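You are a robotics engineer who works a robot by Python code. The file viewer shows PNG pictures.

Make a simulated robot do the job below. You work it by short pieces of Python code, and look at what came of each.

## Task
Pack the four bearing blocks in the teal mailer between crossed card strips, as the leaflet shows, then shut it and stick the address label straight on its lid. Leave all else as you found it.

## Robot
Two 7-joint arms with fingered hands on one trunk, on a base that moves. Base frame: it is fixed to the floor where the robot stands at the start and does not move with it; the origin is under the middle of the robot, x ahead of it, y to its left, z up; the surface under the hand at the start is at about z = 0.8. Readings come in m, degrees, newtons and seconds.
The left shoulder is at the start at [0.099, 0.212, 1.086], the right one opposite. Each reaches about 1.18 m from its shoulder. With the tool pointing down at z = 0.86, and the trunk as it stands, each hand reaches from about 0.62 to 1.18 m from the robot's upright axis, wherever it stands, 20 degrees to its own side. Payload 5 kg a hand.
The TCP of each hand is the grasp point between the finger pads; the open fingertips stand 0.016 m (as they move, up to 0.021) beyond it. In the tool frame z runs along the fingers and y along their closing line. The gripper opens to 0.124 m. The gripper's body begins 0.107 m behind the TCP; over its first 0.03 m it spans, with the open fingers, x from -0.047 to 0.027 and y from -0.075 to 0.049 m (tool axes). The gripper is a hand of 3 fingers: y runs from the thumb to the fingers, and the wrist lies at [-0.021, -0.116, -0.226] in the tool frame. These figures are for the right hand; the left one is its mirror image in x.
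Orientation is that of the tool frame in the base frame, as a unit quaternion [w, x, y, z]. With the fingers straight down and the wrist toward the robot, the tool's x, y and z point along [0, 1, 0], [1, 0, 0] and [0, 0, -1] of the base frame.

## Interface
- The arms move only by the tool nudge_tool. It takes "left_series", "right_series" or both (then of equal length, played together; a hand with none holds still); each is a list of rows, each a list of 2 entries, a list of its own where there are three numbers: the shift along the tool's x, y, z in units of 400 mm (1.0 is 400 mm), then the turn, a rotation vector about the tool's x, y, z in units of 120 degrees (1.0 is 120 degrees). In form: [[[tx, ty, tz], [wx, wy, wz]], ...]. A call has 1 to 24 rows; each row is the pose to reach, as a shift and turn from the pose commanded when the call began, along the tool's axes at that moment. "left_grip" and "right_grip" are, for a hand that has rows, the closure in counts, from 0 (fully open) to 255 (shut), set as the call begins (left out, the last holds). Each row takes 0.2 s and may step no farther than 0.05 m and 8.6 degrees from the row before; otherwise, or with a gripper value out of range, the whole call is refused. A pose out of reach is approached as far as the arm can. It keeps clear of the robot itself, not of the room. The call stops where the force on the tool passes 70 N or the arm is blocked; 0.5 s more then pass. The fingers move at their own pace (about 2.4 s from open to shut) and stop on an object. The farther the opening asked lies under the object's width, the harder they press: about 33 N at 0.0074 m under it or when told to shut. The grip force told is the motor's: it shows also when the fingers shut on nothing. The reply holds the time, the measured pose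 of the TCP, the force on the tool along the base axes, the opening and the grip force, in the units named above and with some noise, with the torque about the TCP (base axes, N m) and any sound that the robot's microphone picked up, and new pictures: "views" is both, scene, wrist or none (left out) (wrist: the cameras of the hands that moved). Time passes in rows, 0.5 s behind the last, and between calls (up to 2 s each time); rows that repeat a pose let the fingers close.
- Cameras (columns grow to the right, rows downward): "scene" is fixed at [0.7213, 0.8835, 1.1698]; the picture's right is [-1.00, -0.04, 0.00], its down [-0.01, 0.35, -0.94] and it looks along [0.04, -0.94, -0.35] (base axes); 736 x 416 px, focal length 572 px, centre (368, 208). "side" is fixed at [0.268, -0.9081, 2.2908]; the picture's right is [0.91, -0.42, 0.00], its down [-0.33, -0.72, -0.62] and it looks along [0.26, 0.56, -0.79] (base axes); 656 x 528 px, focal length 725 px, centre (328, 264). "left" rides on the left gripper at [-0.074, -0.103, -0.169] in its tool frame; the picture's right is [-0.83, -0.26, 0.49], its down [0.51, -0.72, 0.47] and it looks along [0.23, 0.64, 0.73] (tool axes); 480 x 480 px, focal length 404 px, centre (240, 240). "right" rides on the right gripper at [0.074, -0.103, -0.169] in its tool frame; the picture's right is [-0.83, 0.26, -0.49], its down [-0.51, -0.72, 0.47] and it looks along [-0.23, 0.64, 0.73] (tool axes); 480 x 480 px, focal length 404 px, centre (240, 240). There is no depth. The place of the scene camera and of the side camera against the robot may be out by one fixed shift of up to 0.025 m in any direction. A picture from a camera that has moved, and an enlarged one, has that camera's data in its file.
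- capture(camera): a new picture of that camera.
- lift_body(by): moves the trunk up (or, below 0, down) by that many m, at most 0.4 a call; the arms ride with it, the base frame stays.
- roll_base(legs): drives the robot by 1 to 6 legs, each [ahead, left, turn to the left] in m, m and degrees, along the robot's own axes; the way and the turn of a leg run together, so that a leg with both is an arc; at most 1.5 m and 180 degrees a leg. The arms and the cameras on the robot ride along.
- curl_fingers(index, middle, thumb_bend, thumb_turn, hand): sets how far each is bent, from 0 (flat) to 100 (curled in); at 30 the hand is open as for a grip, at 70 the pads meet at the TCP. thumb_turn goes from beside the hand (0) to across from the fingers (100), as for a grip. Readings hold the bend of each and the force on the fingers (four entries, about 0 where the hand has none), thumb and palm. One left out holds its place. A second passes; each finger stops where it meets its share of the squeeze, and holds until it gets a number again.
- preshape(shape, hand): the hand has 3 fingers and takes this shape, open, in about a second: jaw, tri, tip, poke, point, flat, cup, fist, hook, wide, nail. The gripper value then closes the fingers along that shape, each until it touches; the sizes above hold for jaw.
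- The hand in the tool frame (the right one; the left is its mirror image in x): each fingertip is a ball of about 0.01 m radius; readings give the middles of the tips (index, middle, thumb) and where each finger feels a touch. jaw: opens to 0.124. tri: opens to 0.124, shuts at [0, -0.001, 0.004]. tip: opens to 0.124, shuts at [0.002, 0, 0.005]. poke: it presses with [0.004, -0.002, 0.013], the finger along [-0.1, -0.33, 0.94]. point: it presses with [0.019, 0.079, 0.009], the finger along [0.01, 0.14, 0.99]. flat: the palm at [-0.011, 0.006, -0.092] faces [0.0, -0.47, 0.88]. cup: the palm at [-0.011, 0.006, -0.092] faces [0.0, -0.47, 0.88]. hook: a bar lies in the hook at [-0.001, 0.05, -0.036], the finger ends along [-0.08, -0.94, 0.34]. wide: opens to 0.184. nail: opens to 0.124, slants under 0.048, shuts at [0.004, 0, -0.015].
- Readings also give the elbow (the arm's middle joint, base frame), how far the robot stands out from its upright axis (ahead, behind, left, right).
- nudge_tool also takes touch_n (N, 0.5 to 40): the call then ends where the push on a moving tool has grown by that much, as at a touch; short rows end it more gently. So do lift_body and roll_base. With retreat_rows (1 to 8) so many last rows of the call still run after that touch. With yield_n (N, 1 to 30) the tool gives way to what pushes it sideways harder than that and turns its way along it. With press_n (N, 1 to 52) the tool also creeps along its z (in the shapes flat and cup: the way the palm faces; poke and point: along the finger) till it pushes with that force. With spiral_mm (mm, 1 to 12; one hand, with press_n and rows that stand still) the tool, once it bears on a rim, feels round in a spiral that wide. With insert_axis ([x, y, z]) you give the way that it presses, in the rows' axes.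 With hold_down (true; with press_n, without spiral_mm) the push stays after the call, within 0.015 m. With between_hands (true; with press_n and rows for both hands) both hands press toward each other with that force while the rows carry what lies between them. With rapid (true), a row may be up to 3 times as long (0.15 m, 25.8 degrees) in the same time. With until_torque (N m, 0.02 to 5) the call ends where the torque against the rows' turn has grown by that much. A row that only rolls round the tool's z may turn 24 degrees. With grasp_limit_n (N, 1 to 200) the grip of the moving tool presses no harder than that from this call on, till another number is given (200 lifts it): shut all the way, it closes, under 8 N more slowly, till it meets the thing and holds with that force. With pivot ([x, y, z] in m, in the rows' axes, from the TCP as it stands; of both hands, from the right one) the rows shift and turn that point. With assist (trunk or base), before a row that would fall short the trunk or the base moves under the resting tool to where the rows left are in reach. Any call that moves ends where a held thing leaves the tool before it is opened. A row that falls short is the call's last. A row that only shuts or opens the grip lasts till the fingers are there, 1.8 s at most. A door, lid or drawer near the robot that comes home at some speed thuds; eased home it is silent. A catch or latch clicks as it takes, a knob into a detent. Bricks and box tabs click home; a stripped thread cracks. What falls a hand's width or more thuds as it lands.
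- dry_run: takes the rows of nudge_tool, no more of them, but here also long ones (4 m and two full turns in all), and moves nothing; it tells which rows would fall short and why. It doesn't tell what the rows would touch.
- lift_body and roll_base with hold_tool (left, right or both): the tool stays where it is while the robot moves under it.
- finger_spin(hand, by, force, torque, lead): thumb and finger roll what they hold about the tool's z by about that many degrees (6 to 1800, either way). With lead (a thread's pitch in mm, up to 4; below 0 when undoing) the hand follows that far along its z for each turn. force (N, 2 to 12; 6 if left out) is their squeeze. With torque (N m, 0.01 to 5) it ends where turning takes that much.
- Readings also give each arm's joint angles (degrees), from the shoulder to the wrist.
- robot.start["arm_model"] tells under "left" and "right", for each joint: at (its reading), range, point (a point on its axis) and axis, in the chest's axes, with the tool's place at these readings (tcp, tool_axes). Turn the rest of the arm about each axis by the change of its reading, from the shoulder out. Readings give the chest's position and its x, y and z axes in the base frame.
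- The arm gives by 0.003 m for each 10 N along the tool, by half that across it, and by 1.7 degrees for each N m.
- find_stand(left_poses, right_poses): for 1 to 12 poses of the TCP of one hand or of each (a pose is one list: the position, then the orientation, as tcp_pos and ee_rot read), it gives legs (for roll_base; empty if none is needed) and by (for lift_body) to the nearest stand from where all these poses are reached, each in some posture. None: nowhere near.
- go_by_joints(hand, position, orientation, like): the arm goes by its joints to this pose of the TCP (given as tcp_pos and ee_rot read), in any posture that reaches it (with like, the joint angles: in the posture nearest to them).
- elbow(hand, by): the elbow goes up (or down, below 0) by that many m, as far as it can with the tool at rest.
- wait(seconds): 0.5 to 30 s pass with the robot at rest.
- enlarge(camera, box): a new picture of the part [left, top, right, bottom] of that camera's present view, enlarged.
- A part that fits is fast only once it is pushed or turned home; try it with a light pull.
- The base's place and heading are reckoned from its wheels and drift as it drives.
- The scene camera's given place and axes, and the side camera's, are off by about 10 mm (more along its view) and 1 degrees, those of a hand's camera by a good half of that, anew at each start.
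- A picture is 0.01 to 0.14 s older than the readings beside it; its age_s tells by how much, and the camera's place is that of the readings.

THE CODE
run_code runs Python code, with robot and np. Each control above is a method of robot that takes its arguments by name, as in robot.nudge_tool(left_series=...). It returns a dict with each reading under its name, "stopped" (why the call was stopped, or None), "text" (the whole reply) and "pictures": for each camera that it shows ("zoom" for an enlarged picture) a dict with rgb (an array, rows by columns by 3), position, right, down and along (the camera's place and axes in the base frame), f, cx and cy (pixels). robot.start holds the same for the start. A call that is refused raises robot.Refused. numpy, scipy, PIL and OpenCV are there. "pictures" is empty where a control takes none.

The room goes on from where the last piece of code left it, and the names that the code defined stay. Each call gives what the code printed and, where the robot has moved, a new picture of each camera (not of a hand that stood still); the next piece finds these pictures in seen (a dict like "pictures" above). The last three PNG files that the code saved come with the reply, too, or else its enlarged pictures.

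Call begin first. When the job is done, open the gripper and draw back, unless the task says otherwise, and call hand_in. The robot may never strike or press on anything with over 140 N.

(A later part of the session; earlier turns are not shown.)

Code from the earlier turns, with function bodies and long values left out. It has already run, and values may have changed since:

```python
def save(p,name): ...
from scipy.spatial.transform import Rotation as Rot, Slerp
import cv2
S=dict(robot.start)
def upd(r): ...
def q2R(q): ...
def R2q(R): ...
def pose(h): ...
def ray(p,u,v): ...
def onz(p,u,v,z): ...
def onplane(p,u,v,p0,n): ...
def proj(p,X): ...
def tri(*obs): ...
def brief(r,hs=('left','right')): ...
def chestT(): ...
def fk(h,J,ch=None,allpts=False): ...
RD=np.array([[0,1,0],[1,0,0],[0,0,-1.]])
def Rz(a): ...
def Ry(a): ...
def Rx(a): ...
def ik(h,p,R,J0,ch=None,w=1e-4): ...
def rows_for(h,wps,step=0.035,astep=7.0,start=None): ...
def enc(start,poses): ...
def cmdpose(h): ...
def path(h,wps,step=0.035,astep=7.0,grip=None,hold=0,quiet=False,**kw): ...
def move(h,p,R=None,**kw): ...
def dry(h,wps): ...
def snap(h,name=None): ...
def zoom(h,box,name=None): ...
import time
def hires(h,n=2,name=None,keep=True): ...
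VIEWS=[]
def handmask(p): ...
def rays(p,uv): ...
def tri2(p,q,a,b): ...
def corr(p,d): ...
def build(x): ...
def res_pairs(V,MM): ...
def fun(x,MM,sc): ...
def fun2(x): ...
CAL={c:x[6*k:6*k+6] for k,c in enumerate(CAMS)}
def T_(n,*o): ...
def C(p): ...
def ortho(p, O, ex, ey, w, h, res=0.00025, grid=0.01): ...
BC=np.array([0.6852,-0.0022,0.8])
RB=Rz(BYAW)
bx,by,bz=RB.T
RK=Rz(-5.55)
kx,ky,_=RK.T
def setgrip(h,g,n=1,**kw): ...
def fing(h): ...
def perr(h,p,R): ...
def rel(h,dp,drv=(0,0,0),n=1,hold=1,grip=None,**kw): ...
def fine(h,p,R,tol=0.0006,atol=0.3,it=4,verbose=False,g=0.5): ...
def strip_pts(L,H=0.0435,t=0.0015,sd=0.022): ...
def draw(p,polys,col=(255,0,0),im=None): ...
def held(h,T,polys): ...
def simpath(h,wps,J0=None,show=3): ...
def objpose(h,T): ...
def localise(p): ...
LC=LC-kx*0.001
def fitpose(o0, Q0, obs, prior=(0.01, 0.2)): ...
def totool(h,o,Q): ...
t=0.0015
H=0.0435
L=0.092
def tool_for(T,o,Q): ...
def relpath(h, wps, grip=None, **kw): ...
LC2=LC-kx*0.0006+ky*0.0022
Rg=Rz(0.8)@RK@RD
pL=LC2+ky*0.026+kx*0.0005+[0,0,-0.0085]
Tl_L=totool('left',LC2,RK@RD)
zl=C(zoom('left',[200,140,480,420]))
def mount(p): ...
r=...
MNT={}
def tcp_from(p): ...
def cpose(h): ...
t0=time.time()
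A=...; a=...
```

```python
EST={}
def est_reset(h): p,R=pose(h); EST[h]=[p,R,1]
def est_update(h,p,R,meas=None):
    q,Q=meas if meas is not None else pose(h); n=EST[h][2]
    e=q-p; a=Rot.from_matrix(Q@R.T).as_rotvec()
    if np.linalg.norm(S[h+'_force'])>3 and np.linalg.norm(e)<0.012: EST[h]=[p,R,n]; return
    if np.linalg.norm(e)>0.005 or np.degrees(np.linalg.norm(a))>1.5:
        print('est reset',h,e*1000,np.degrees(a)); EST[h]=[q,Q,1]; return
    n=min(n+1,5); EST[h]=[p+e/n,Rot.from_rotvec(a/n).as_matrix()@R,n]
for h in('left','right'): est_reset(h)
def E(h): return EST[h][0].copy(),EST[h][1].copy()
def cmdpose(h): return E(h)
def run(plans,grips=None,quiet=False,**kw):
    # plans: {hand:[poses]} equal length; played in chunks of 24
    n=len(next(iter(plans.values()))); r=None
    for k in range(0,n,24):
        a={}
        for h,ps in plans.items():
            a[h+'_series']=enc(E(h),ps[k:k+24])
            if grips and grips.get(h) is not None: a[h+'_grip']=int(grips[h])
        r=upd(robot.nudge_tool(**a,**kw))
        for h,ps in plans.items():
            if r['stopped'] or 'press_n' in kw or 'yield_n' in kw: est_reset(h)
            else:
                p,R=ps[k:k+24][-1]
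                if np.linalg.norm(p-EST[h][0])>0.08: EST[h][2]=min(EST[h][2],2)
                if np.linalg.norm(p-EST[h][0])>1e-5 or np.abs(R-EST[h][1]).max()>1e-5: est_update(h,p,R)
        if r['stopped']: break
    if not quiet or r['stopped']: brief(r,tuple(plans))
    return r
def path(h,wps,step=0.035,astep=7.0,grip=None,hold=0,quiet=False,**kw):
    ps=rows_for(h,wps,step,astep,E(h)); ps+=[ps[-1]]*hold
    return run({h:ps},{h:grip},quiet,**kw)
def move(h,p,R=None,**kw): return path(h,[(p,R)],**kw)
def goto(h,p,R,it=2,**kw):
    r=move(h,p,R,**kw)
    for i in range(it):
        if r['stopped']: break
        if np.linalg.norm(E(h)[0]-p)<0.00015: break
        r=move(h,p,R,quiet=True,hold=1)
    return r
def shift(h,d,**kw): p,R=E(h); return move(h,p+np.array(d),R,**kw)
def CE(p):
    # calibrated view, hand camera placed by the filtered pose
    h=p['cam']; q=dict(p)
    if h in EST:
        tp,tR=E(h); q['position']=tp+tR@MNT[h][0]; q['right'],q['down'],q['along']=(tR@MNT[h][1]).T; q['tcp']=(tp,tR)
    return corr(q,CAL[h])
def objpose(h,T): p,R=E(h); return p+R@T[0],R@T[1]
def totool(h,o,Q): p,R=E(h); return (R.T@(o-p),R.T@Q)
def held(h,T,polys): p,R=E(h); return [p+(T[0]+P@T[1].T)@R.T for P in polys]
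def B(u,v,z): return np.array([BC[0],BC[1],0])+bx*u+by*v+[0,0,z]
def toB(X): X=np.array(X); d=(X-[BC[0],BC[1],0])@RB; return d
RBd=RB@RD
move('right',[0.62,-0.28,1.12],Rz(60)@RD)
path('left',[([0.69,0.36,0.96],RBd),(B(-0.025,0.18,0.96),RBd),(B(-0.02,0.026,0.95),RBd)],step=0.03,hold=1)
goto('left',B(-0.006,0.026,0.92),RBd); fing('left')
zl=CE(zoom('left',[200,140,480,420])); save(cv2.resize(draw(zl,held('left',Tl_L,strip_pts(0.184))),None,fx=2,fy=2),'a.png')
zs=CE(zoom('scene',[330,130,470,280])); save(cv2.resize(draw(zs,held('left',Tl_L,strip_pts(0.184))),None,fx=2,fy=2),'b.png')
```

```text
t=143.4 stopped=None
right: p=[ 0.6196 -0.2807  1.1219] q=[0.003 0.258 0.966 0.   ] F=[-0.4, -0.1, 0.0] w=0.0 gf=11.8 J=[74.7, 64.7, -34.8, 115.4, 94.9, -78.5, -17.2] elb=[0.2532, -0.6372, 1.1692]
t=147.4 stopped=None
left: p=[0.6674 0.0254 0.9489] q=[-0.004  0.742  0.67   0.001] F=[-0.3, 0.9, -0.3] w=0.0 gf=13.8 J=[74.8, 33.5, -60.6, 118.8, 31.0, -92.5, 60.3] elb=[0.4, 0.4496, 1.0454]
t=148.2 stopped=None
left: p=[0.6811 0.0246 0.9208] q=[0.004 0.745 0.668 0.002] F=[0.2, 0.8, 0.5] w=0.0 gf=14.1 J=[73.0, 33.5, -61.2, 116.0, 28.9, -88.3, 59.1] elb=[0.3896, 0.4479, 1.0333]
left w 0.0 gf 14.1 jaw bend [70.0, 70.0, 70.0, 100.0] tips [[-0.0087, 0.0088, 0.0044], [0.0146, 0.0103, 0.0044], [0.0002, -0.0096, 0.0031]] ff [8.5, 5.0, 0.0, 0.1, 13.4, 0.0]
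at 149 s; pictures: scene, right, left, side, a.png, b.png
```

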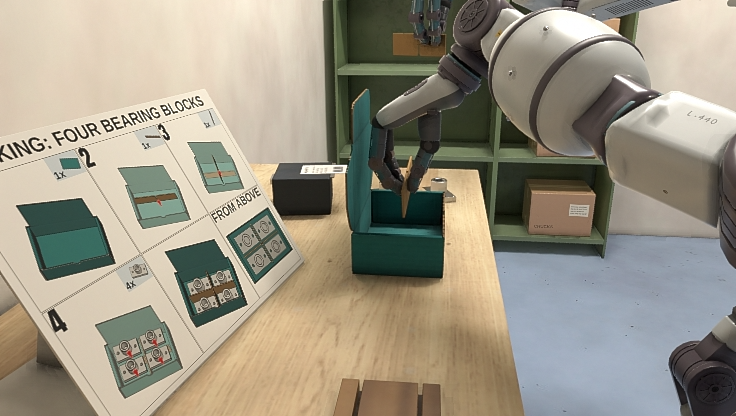

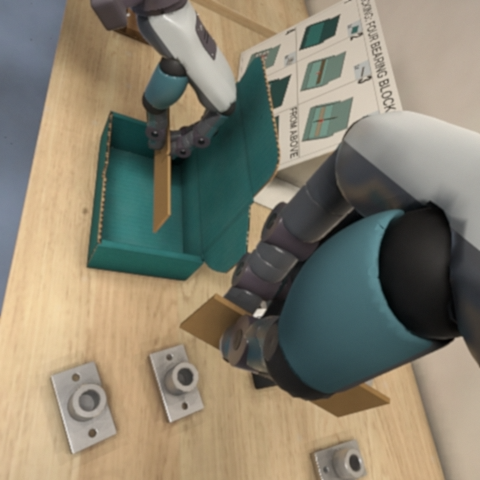

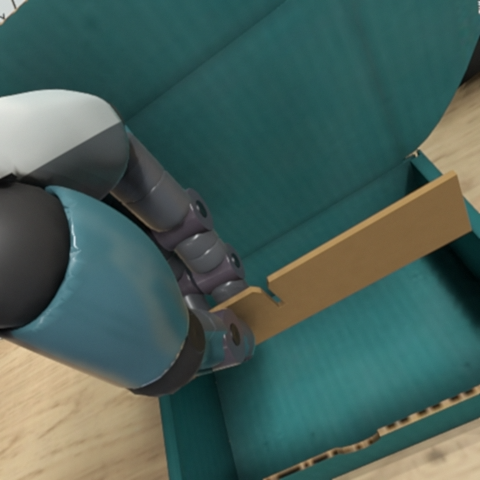

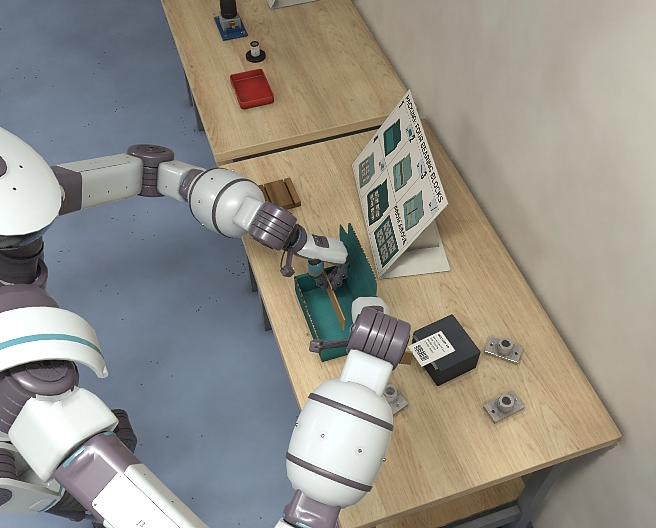

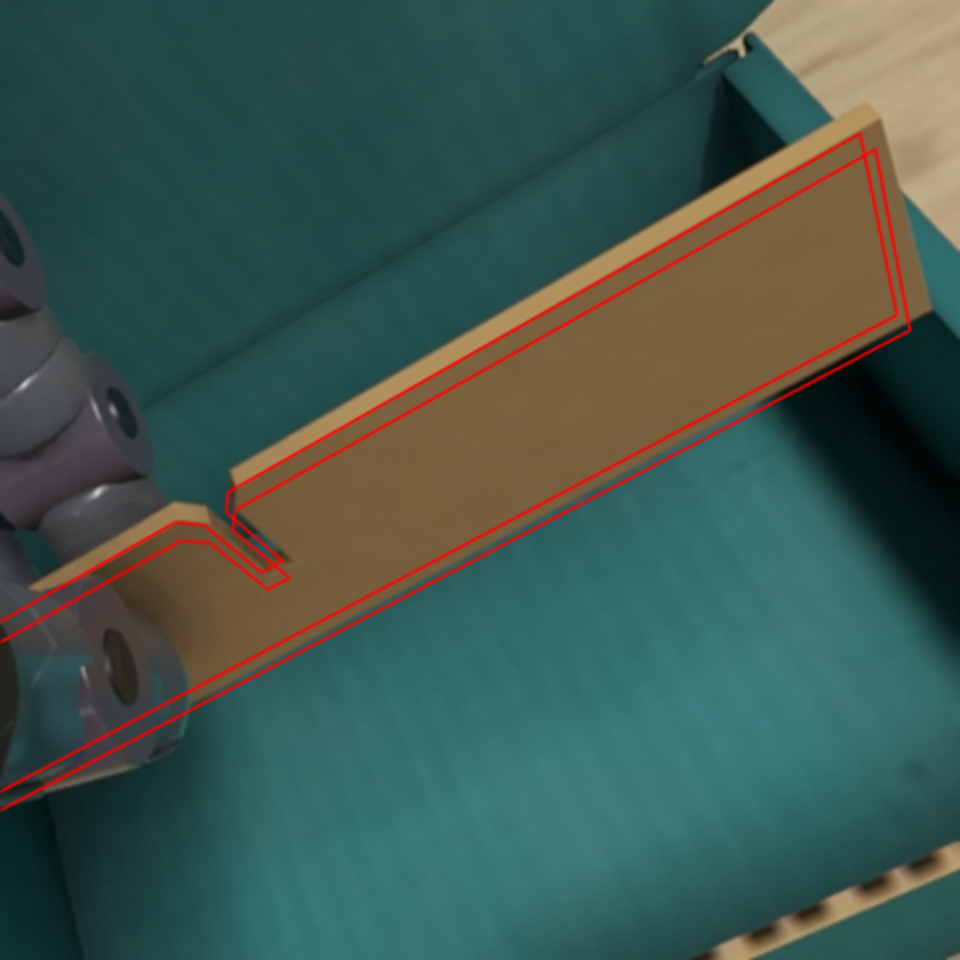

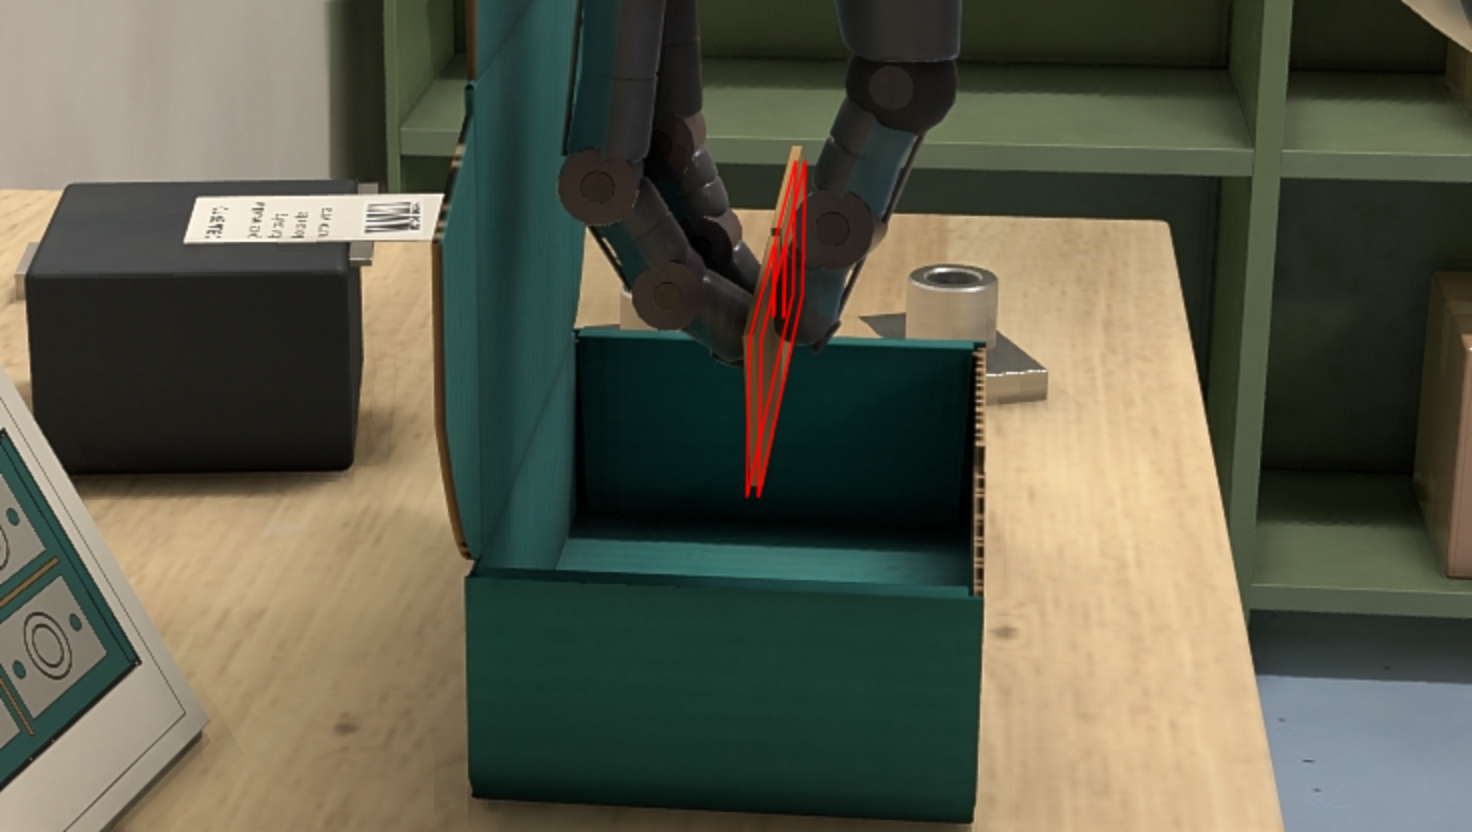

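```python
zr=CE(zoom('right',[110,100,250,240])); save(cv2.resize(zr['rgb'],None,fx=2,fy=2,interpolation=cv2.INTER_CUBIC),'a.png')
zs=CE(zoom('scene',[345,152,467,221])); save(cv2.resize(zs['rgb'],None,fx=2,fy=2,interpolation=cv2.INTER_CUBIC)[:,520:1000],'b.png')
zr_full=CE(hires('right',2,keep=False)); q=localise(zr_full)
```

```text
n 311 inl 264 tcp true-read mm [-1.542  -1.4117  1.7193] rot deg [ 0.0407 -0.1081  0.1382]
at 149 s; pictures: a.png, b.png
```

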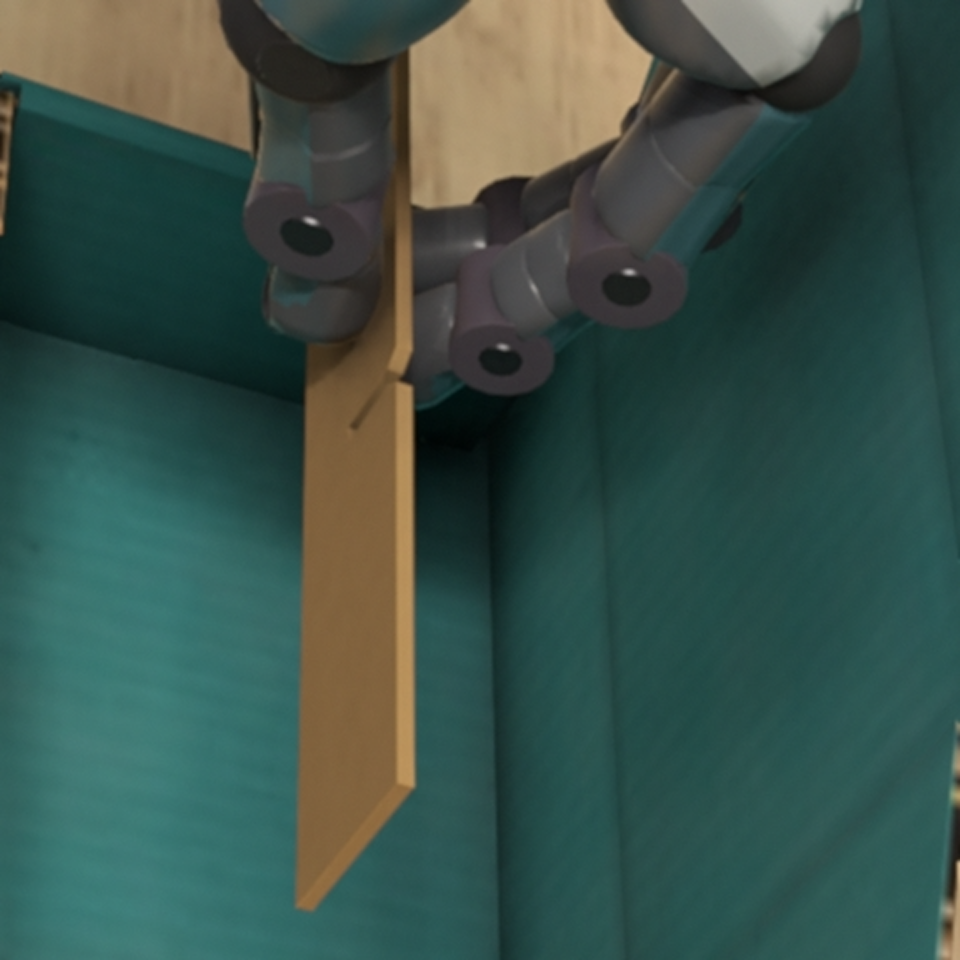

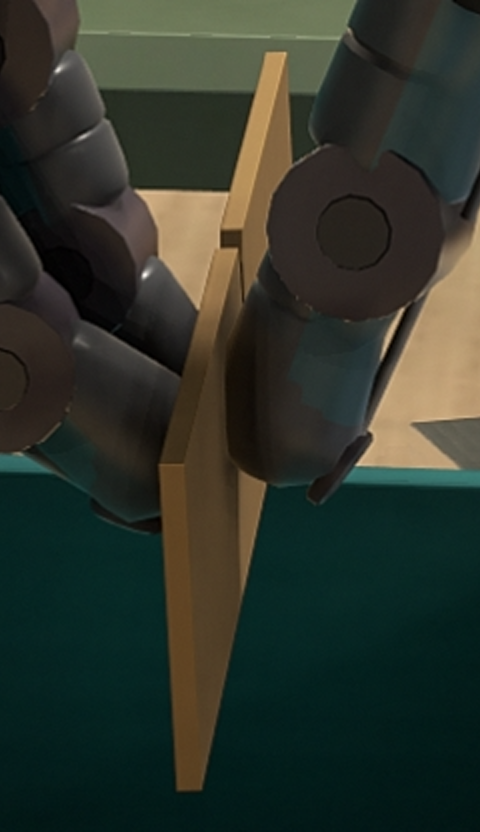

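```python
def withpose(z,q):
    z=dict(z)
    for k in('position','right','down','along'): z[k]=q[k]
    return z
zr=withpose(zr,q)
def sp(u,v): return ((u+520)/2,v/2)
obs=[(zl,(-L,t,0),867/2,102/2),(zl,(-L,-t,0),881/2,119/2),(zl,(-L,-t,H),932/2,309/2),(zl,(-0.0042,t,0),231/2,470/2),(zl,(0.0042,t,0),174/2,502/2),
 (zr,(-L,t,0),414/2,785/2),(zr,(-L,-t,0),398/2,783/2),(zr,(-L,-t,H),296/2,907/2),(zr,(-L,t,H),311/2,910/2),(zr,(-0.0042,-t,0),397/2,382/2),
 (zs,(-L,t,0),*sp(266,52)),(zs,(-L,-t,0),*sp(287,52)),(zs,(L,t,0),*sp(160,463)),(zs,(L,-t,0),*sp(185,463)),(zs,(L,t,H),*sp(177,791)),(zs,(L,-t,H),*sp(202,791)),(zs,(-0.0042,t,0),*sp(221,230))]
o,Q=fitpose(*objpose('left',Tl_L),obs); Tl_L=totool('left',o,Q); print(Tl_L,toB(o),np.degrees(Rot.from_matrix(RB.T@Q@RD.T).as_rotvec()))
print(toB(onplane(zs,(520+0)/2,0,B(0,0.042,0),by)))
zf=CE(zoom('scene',[330,130,470,280]))
print('PIP outer',toB(onplane(zf,560/2,187/2,B(0,0.05,0),by)), 'lid',toB(onplane(zf,475/2,90/2,B(0,0.096,0),by)))
def boxlines():
    r=lambda u0,u1,v0,v1,z:np.array([B(u0,v0,z),B(u1,v0,z),B(u1,v1,z),B(u0,v1,z),B(u0,v0,z)])
    return [r(-0.064,0.064,-0.1005,0.1005,0.866),r(-0.064,0.064,-0.1005,0.1005,0.803),r(-0.067,0.067,-0.1085,0.1085,0.866)]
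save(draw(q,boxlines())[150:650,100:600],'a.png')
```

```text
fit shift mm [ 0.9826 -1.9632  2.693 ] rot deg [-0.5657  3.374  -0.2889] res mm [ 0.  -0.3  0.2 -0.5  0.1  0.7 -0.4  0.1  0.2 -0.1  0.5  0.1  0.3 -0.3  0.   0.4  0.2  0.6  0.7 -0.8  0.5  0.4  0.5  0.3  0.1 -0.5  0.1 -0.6 -0.
  0.9 -0.1  0.8  0.3 -0.2]
(array([-0.0276,  0.0007, -0.0113]), array([[ 0.9998, -0.016 , -0.013 ],
       [ 0.0152,  0.9982, -0.0576],
       [ 0.0139,  0.0574,  0.9983]])) [-0.0051 -0.0015  0.9314] [-0.8366  3.3148 -0.8325]
[0.0218 0.042  0.9734]
PIP outer [0.0508 0.05   0.9566] lid [0.0666 0.096  0.9939]
at 149 s; pictures: a.png
```

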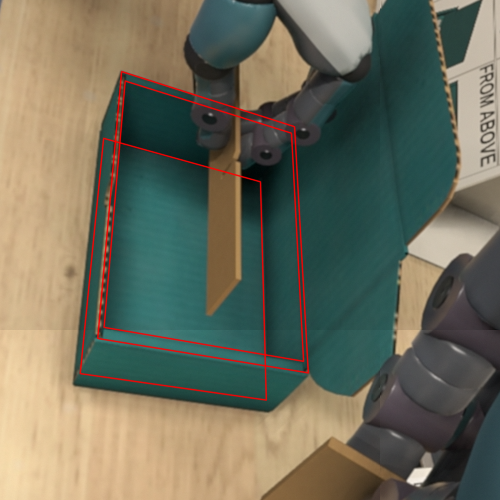

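```python
dp=np.array([-1.5,-1.4,1.7])/1000; EST['right']=[EST['right'][0]+dp*0.8,EST['right'][1],3]
pt,Rt=tool_for(Tl_L,B(0.002,0.0,0.8465),RBd)
goto('left',pt+[0,0,0.075],Rt)
goto('left',pt+[0,0,0.012],Rt,step=0.01,touch_n=3)
zs=CE(zoom('scene',[330,130,470,280])); save(cv2.resize(draw(zs,held('left',Tl_L,strip_pts(0.184))),None,fx=1.5,fy=1.5),'b.png')
zr=CE(zoom('right',[80,100,260,280])); save(cv2.resize(draw(zr,held('left',Tl_L,strip_pts(0.184))+boxlines()),None,fx=2,fy=2),'a.png')
```

```text
t=149.5 stopped=None
left: p=[0.6896 0.0243 0.9116] q=[0.018 0.738 0.674 0.025] F=[0.9, -0.3, 0.4] w=0.0 gf=14.2 J=[72.1, 33.3, -62.3, 115.8, 24.2, -87.2, 60.5] elb=[0.3877, 0.4474, 1.0282]
t=153.7 stopped=None
left: p=[0.6904 0.0242 0.8459] q=[0.018 0.738 0.674 0.026] F=[-0.2, 0.6, -0.7] w=0.0004 gf=13.6 J=[68.9, 33.5, -65.4, 112.3, 19.8, -81.4, 61.9] elb=[0.3692, 0.4478, 1.0074]
at 155 s; pictures: scene, left, side, b.png, a.png
```

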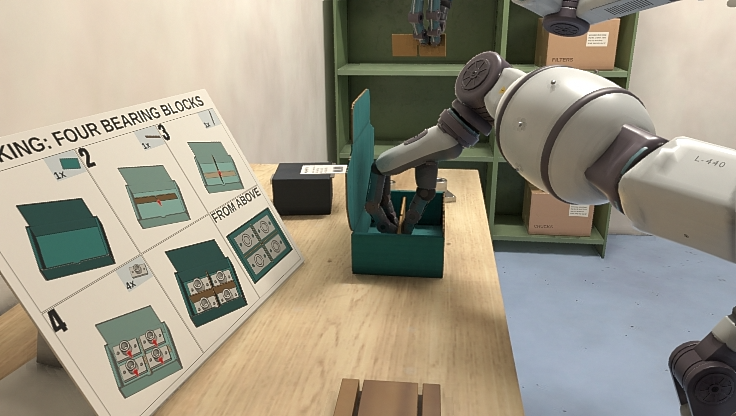

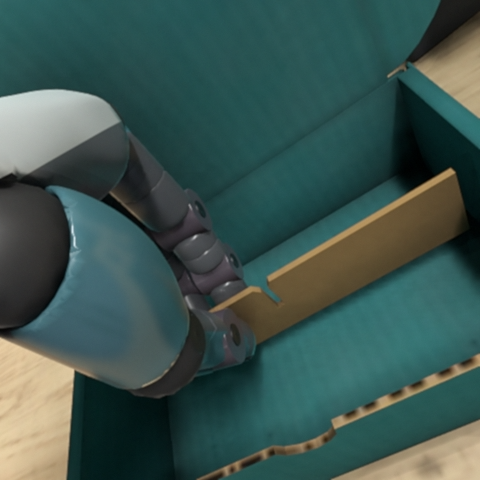

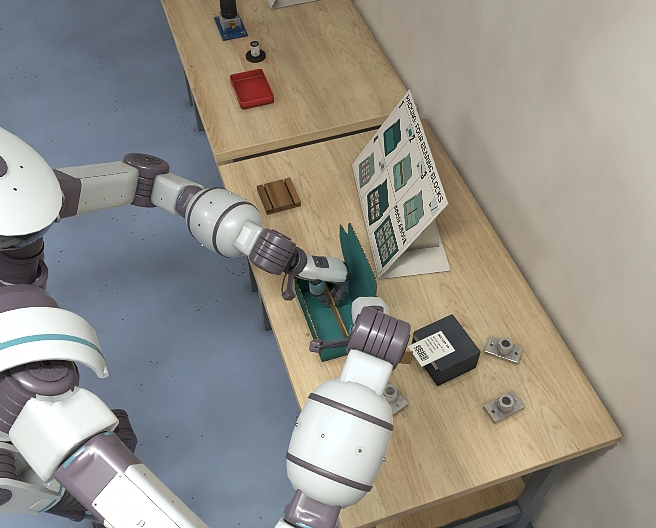

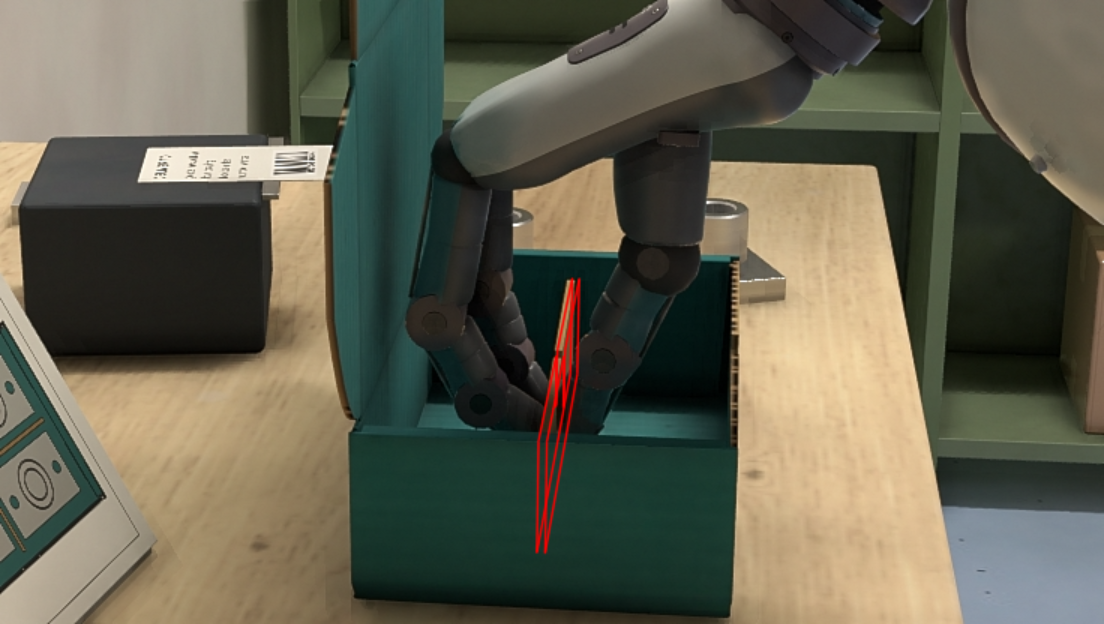

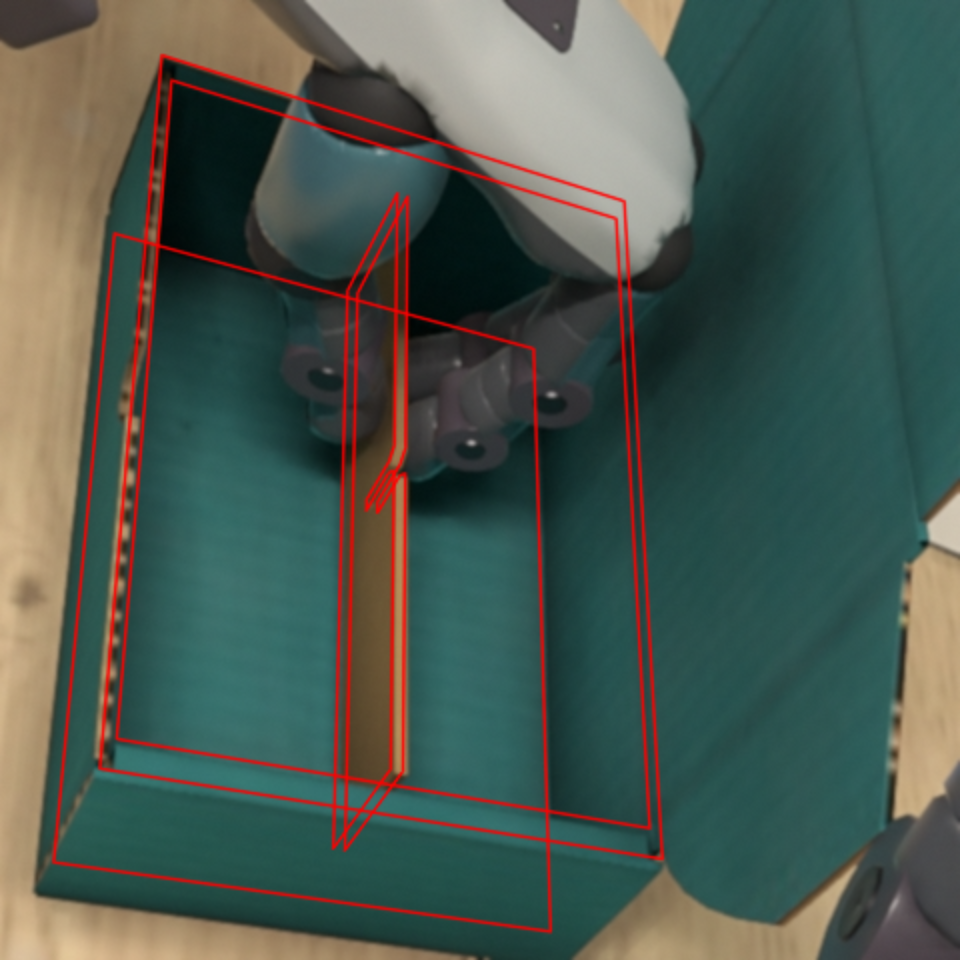

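```python
p0,_=E('left')
r=move('left',pt+[0,0,-0.004],Rt,step=0.002,touch_n=2.5)
print(p0,pt,E('left')[0]); fing('left')
EST['left']=[np.array([p0[0],p0[1],E('left')[0][2]]),Rt,3]
zl=CE(zoom('left',[200,140,480,420])); save(cv2.resize(draw(zl,held('left',Tl_L,strip_pts(0.184))),None,fx=2,fy=2),'a.png')
zs=CE(zoom('scene',[345,180,467,249])); save(cv2.resize(zs['rgb'],None,fx=2,fy=2,interpolation=cv2.INTER_CUBIC),'b.png')
```

```text
t=157.1 stopped=stopped in row 9 (left hand): the force on the tool changed by as much as was asked; the commanded pose now lies on the row's line, as far along as the tool got
left: p=[0.6891 0.025  0.8347] q=[0.017 0.738 0.675 0.023] F=[0.2, 0.9, 0.6] w=0.0009 gf=13.8 J=[67.9, 33.5, -65.5, 111.8, 19.1, -80.4, 61.9] elb=[0.3646, 0.4484, 1.0043]
[0.6895 0.0253 0.8477] [0.6896 0.0252 0.8355] [0.6891 0.025  0.8347]
left w 0.0009 gf 13.8 jaw bend [70.0, 70.0, 70.0, 100.0] tips [[-0.0094, 0.0091, 0.0037], [0.0146, 0.0103, 0.0044], [0.0002, -0.0096, 0.0031]] ff [7.6, 5.4, 0.0, 0.0, 12.9, 0.1]
at 157 s; pictures: scene, left, side, a.png, b.png
```

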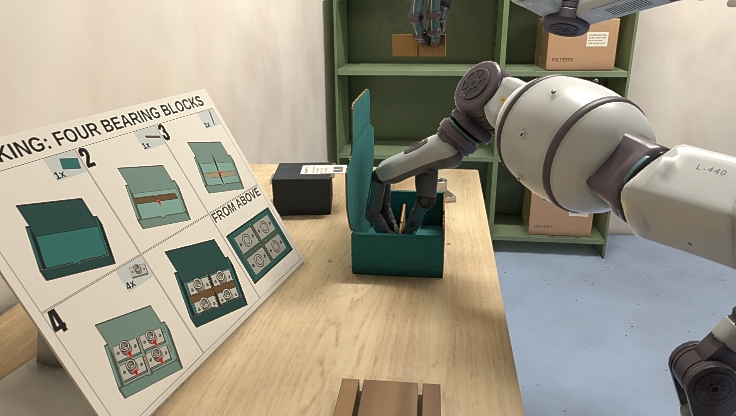

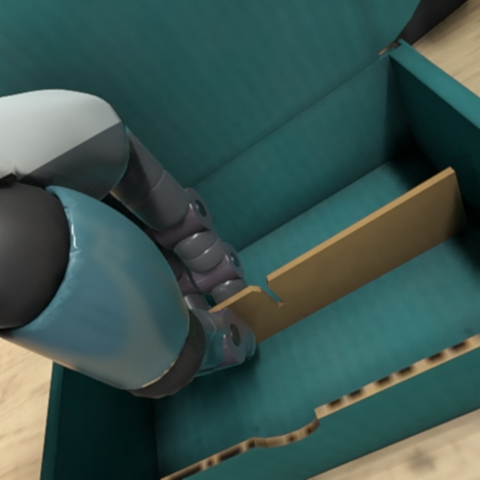

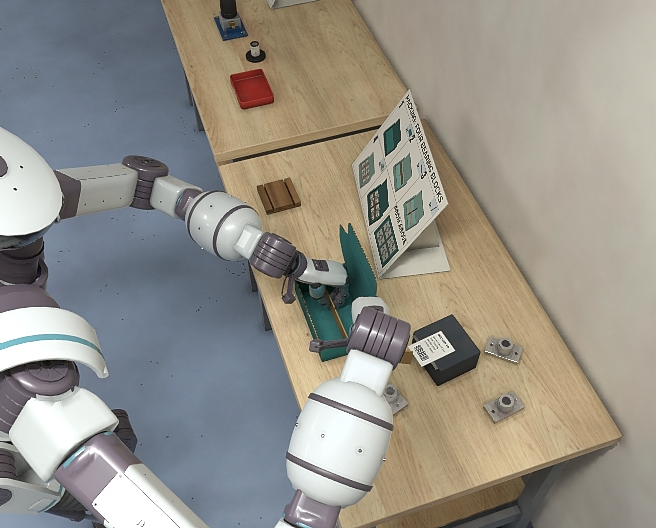

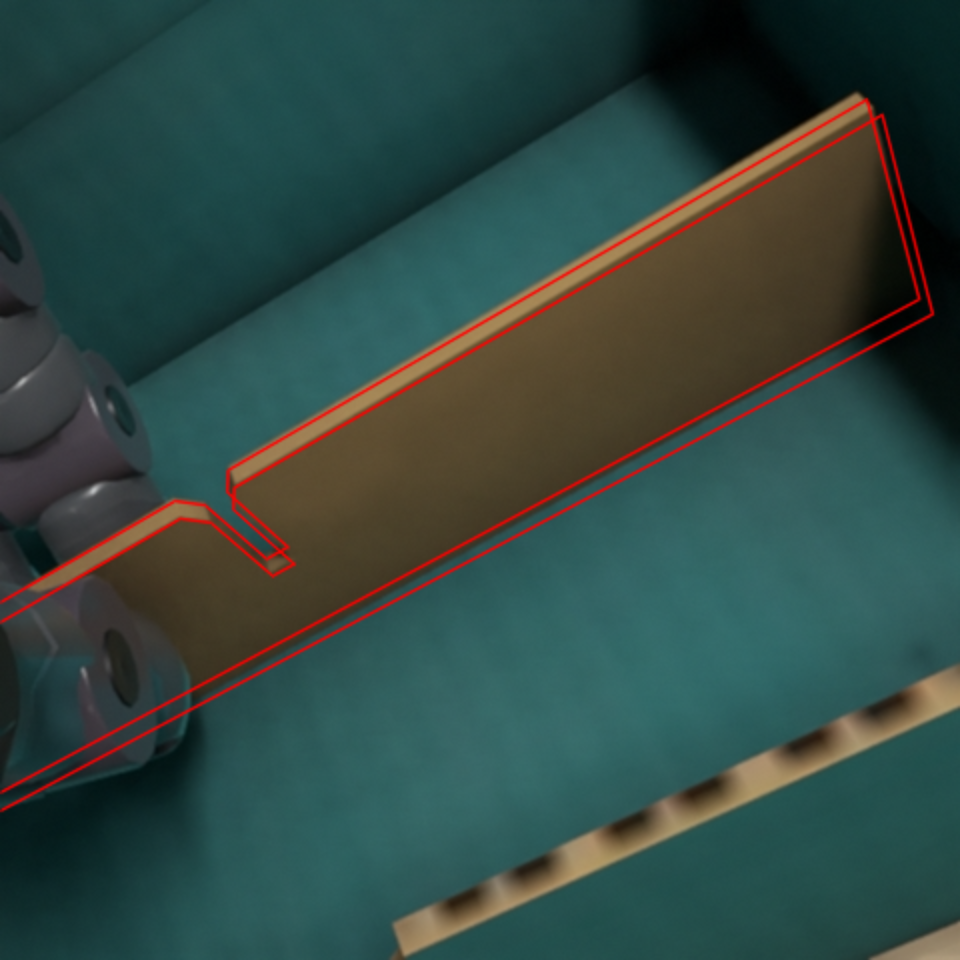

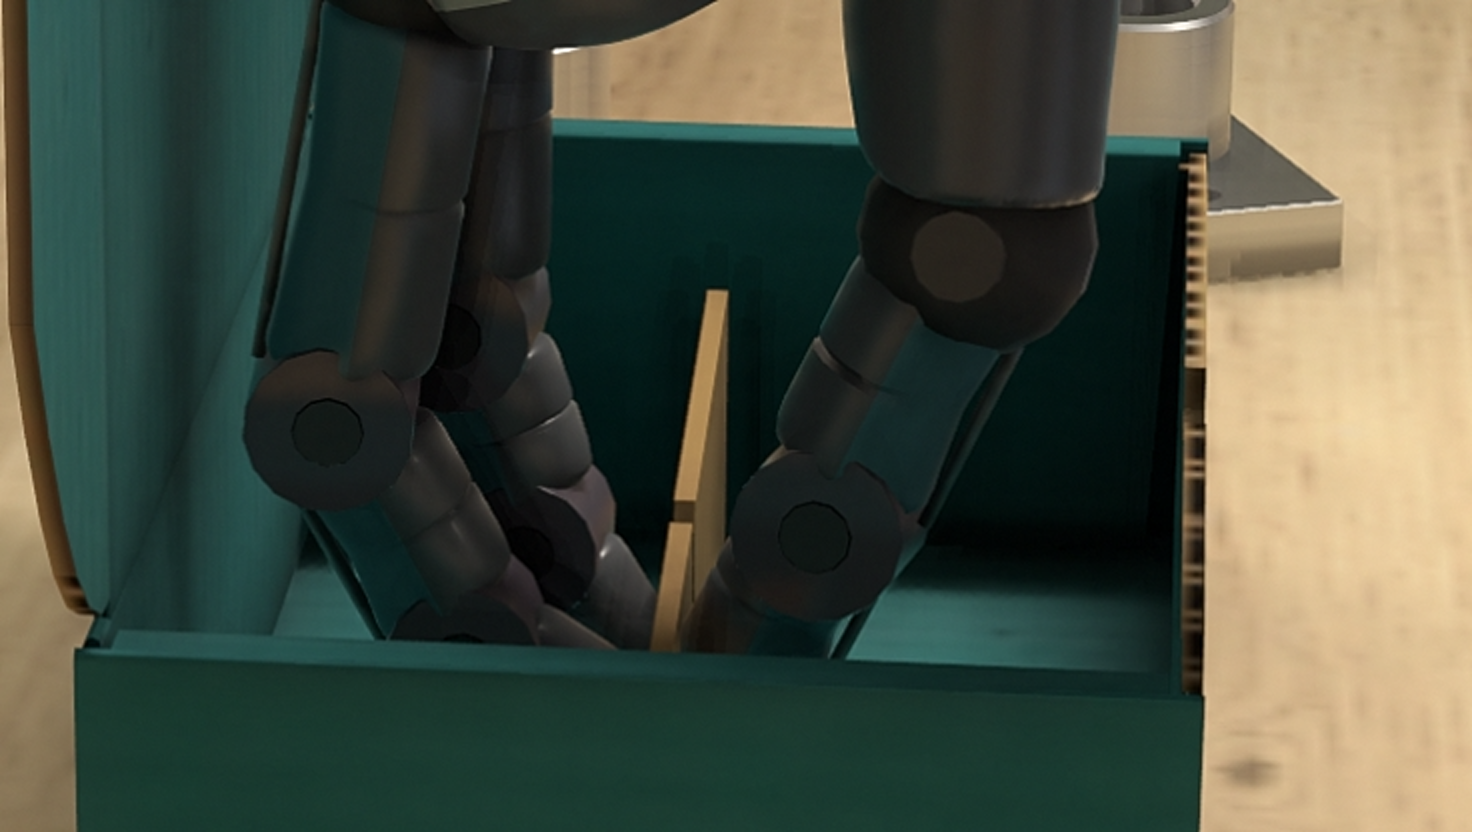

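```python
setgrip('left',230); fing('left')
upd(robot.wait(seconds=1.0))
zl=CE(zoom('left',[200,140,480,420])); save(cv2.resize(draw(zl,held('left',Tl_L,strip_pts(0.184))),None,fx=2,fy=2),'a.png')
zs=CE(zoom('scene',[345,180,467,249])); save(cv2.resize(zs['rgb'],None,fx=2,fy=2,interpolation=cv2.INTER_CUBIC),'b.png')
```

```text
left w 0.0121 gf 0.1 jaw bend [66.0, 67.0, 66.0, 100.0] tips [[-0.0092, 0.0148, 0.0055], [0.015, 0.0156, 0.004], [-0.0002, -0.0162, 0.0032]] ff [0.0, 0.0, 0.1, 0.0, 0.1, 0.0]
at 160 s; pictures: scene, left, side, a.png, b.png
```

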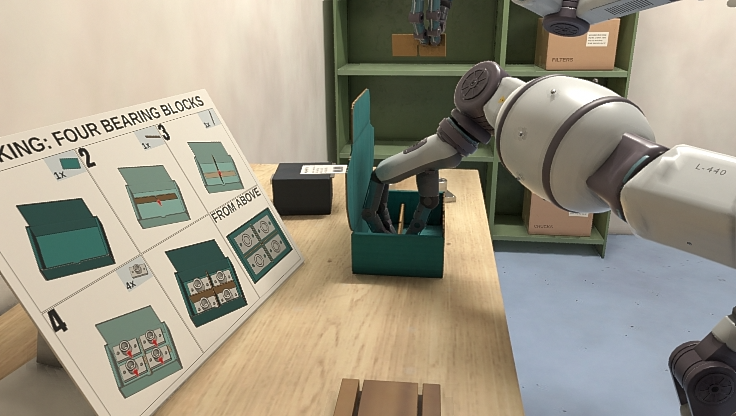

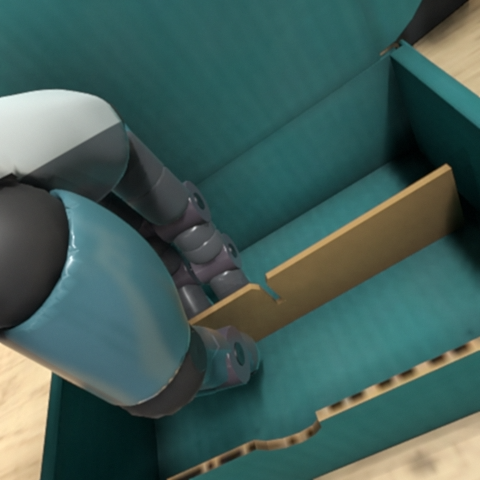

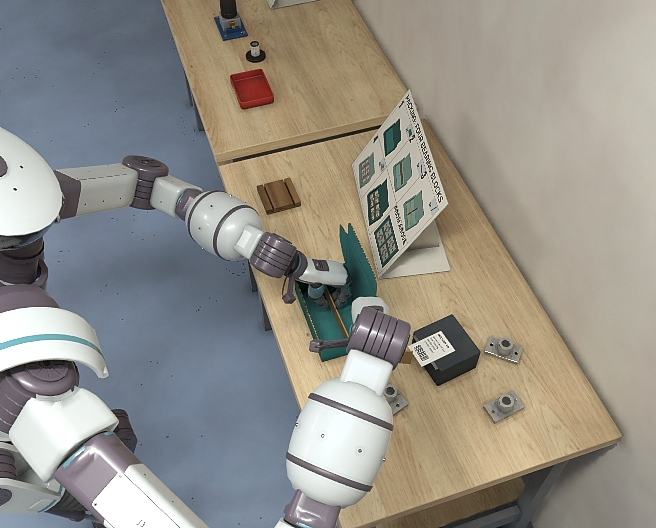

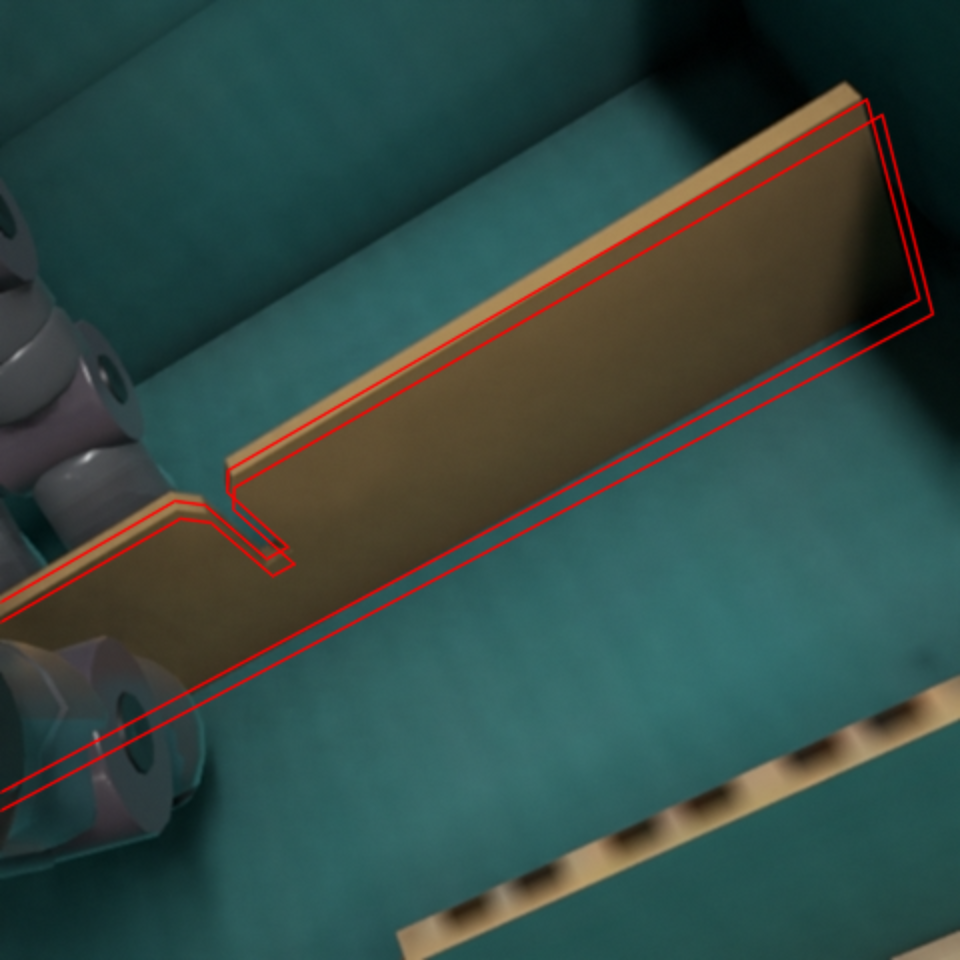

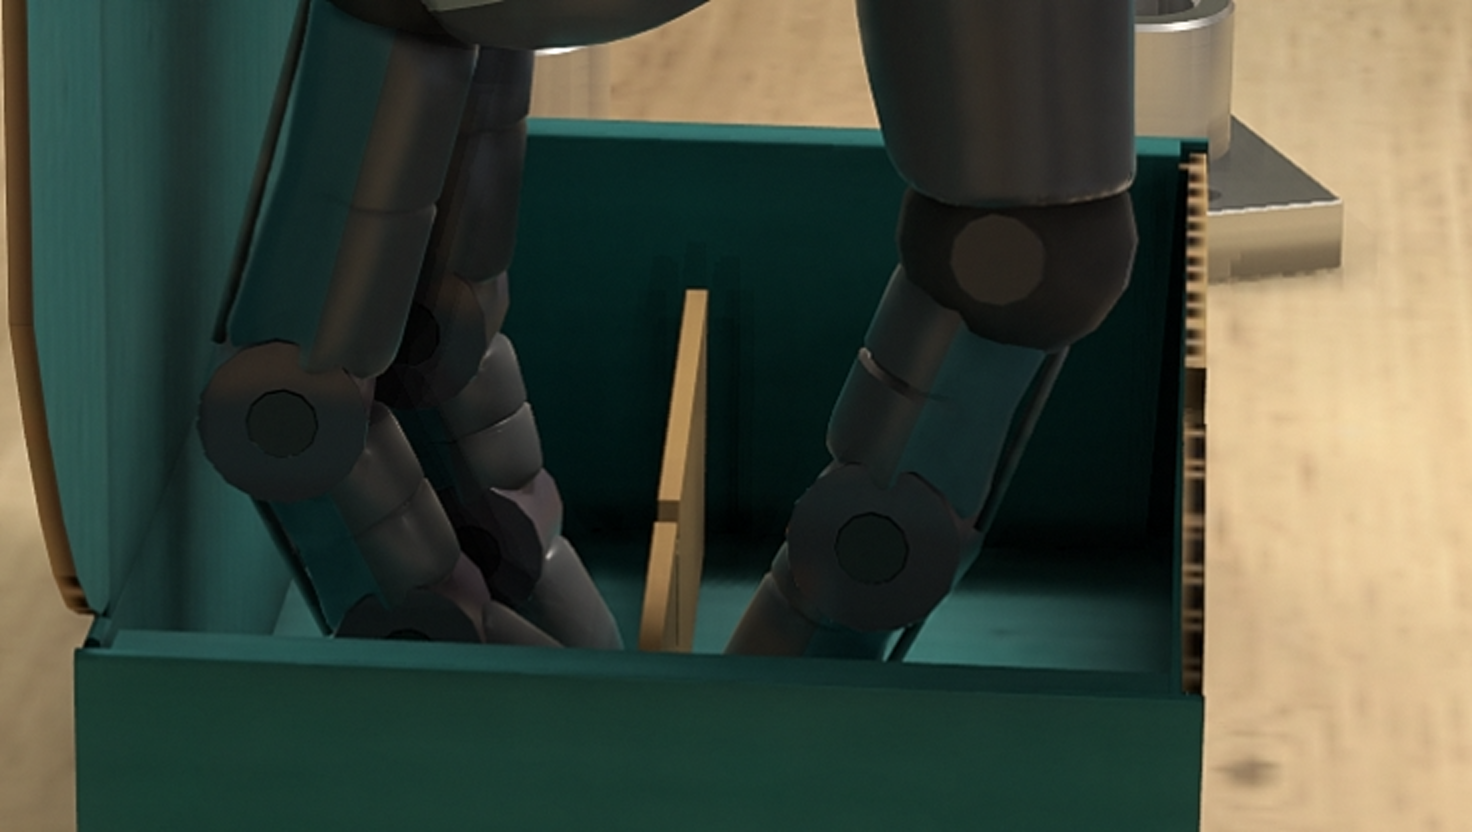

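```python
shift('left',bx*0.0005+[0,0,0.035],step=0.005)
p,R=E('left')
path('left',[(p-bx*0.015+[0,0,0.07],R),(B(-0.03,0.13,0.98),Rz(-35)@RBd)],step=0.025)
goto('left',B(-0.02,0.14,0.96),Rz(-35)@RBd)
zl=CE(hires('left',2,keep=False)); 
save(draw(zl,[B(0.003,0,0.8465)+P@RBd.T for P in strip_pts(0.184)]+boxlines()),'a.png')
```

```text
t=161.7 stopped=None
left: p=[0.6892 0.0238 0.8709] q=[0.017 0.738 0.675 0.023] F=[0.3, -0.1, -0.7] w=0.0127 gf=0.2 J=[69.6, 33.3, -63.7, 113.8, 21.4, -83.7, 60.9] elb=[0.3763, 0.4466, 1.0154]
t=164.7 stopped=None
left: p=[0.6682 0.1291 0.9802] q=[-0.001  0.91   0.414  0.   ] F=[-0.1, 0.1, 1.0] w=0.013 gf=0.1 J=[77.5, 51.4, -56.4, 117.1, 62.4, -67.8, 17.1] elb=[0.3335, 0.5681, 1.1145]
t=166.0 stopped=None
left: p=[0.6817 0.139  0.9592] q=[-0.001  0.91   0.414  0.   ] F=[-0.4, 0.3, -0.2] w=0.013 gf=0.0 J=[76.2, 51.4, -56.7, 114.8, 62.0, -65.7, 14.8] elb=[0.3301, 0.5672, 1.1071]
at 167 s; pictures: scene, left, side, a.png
```

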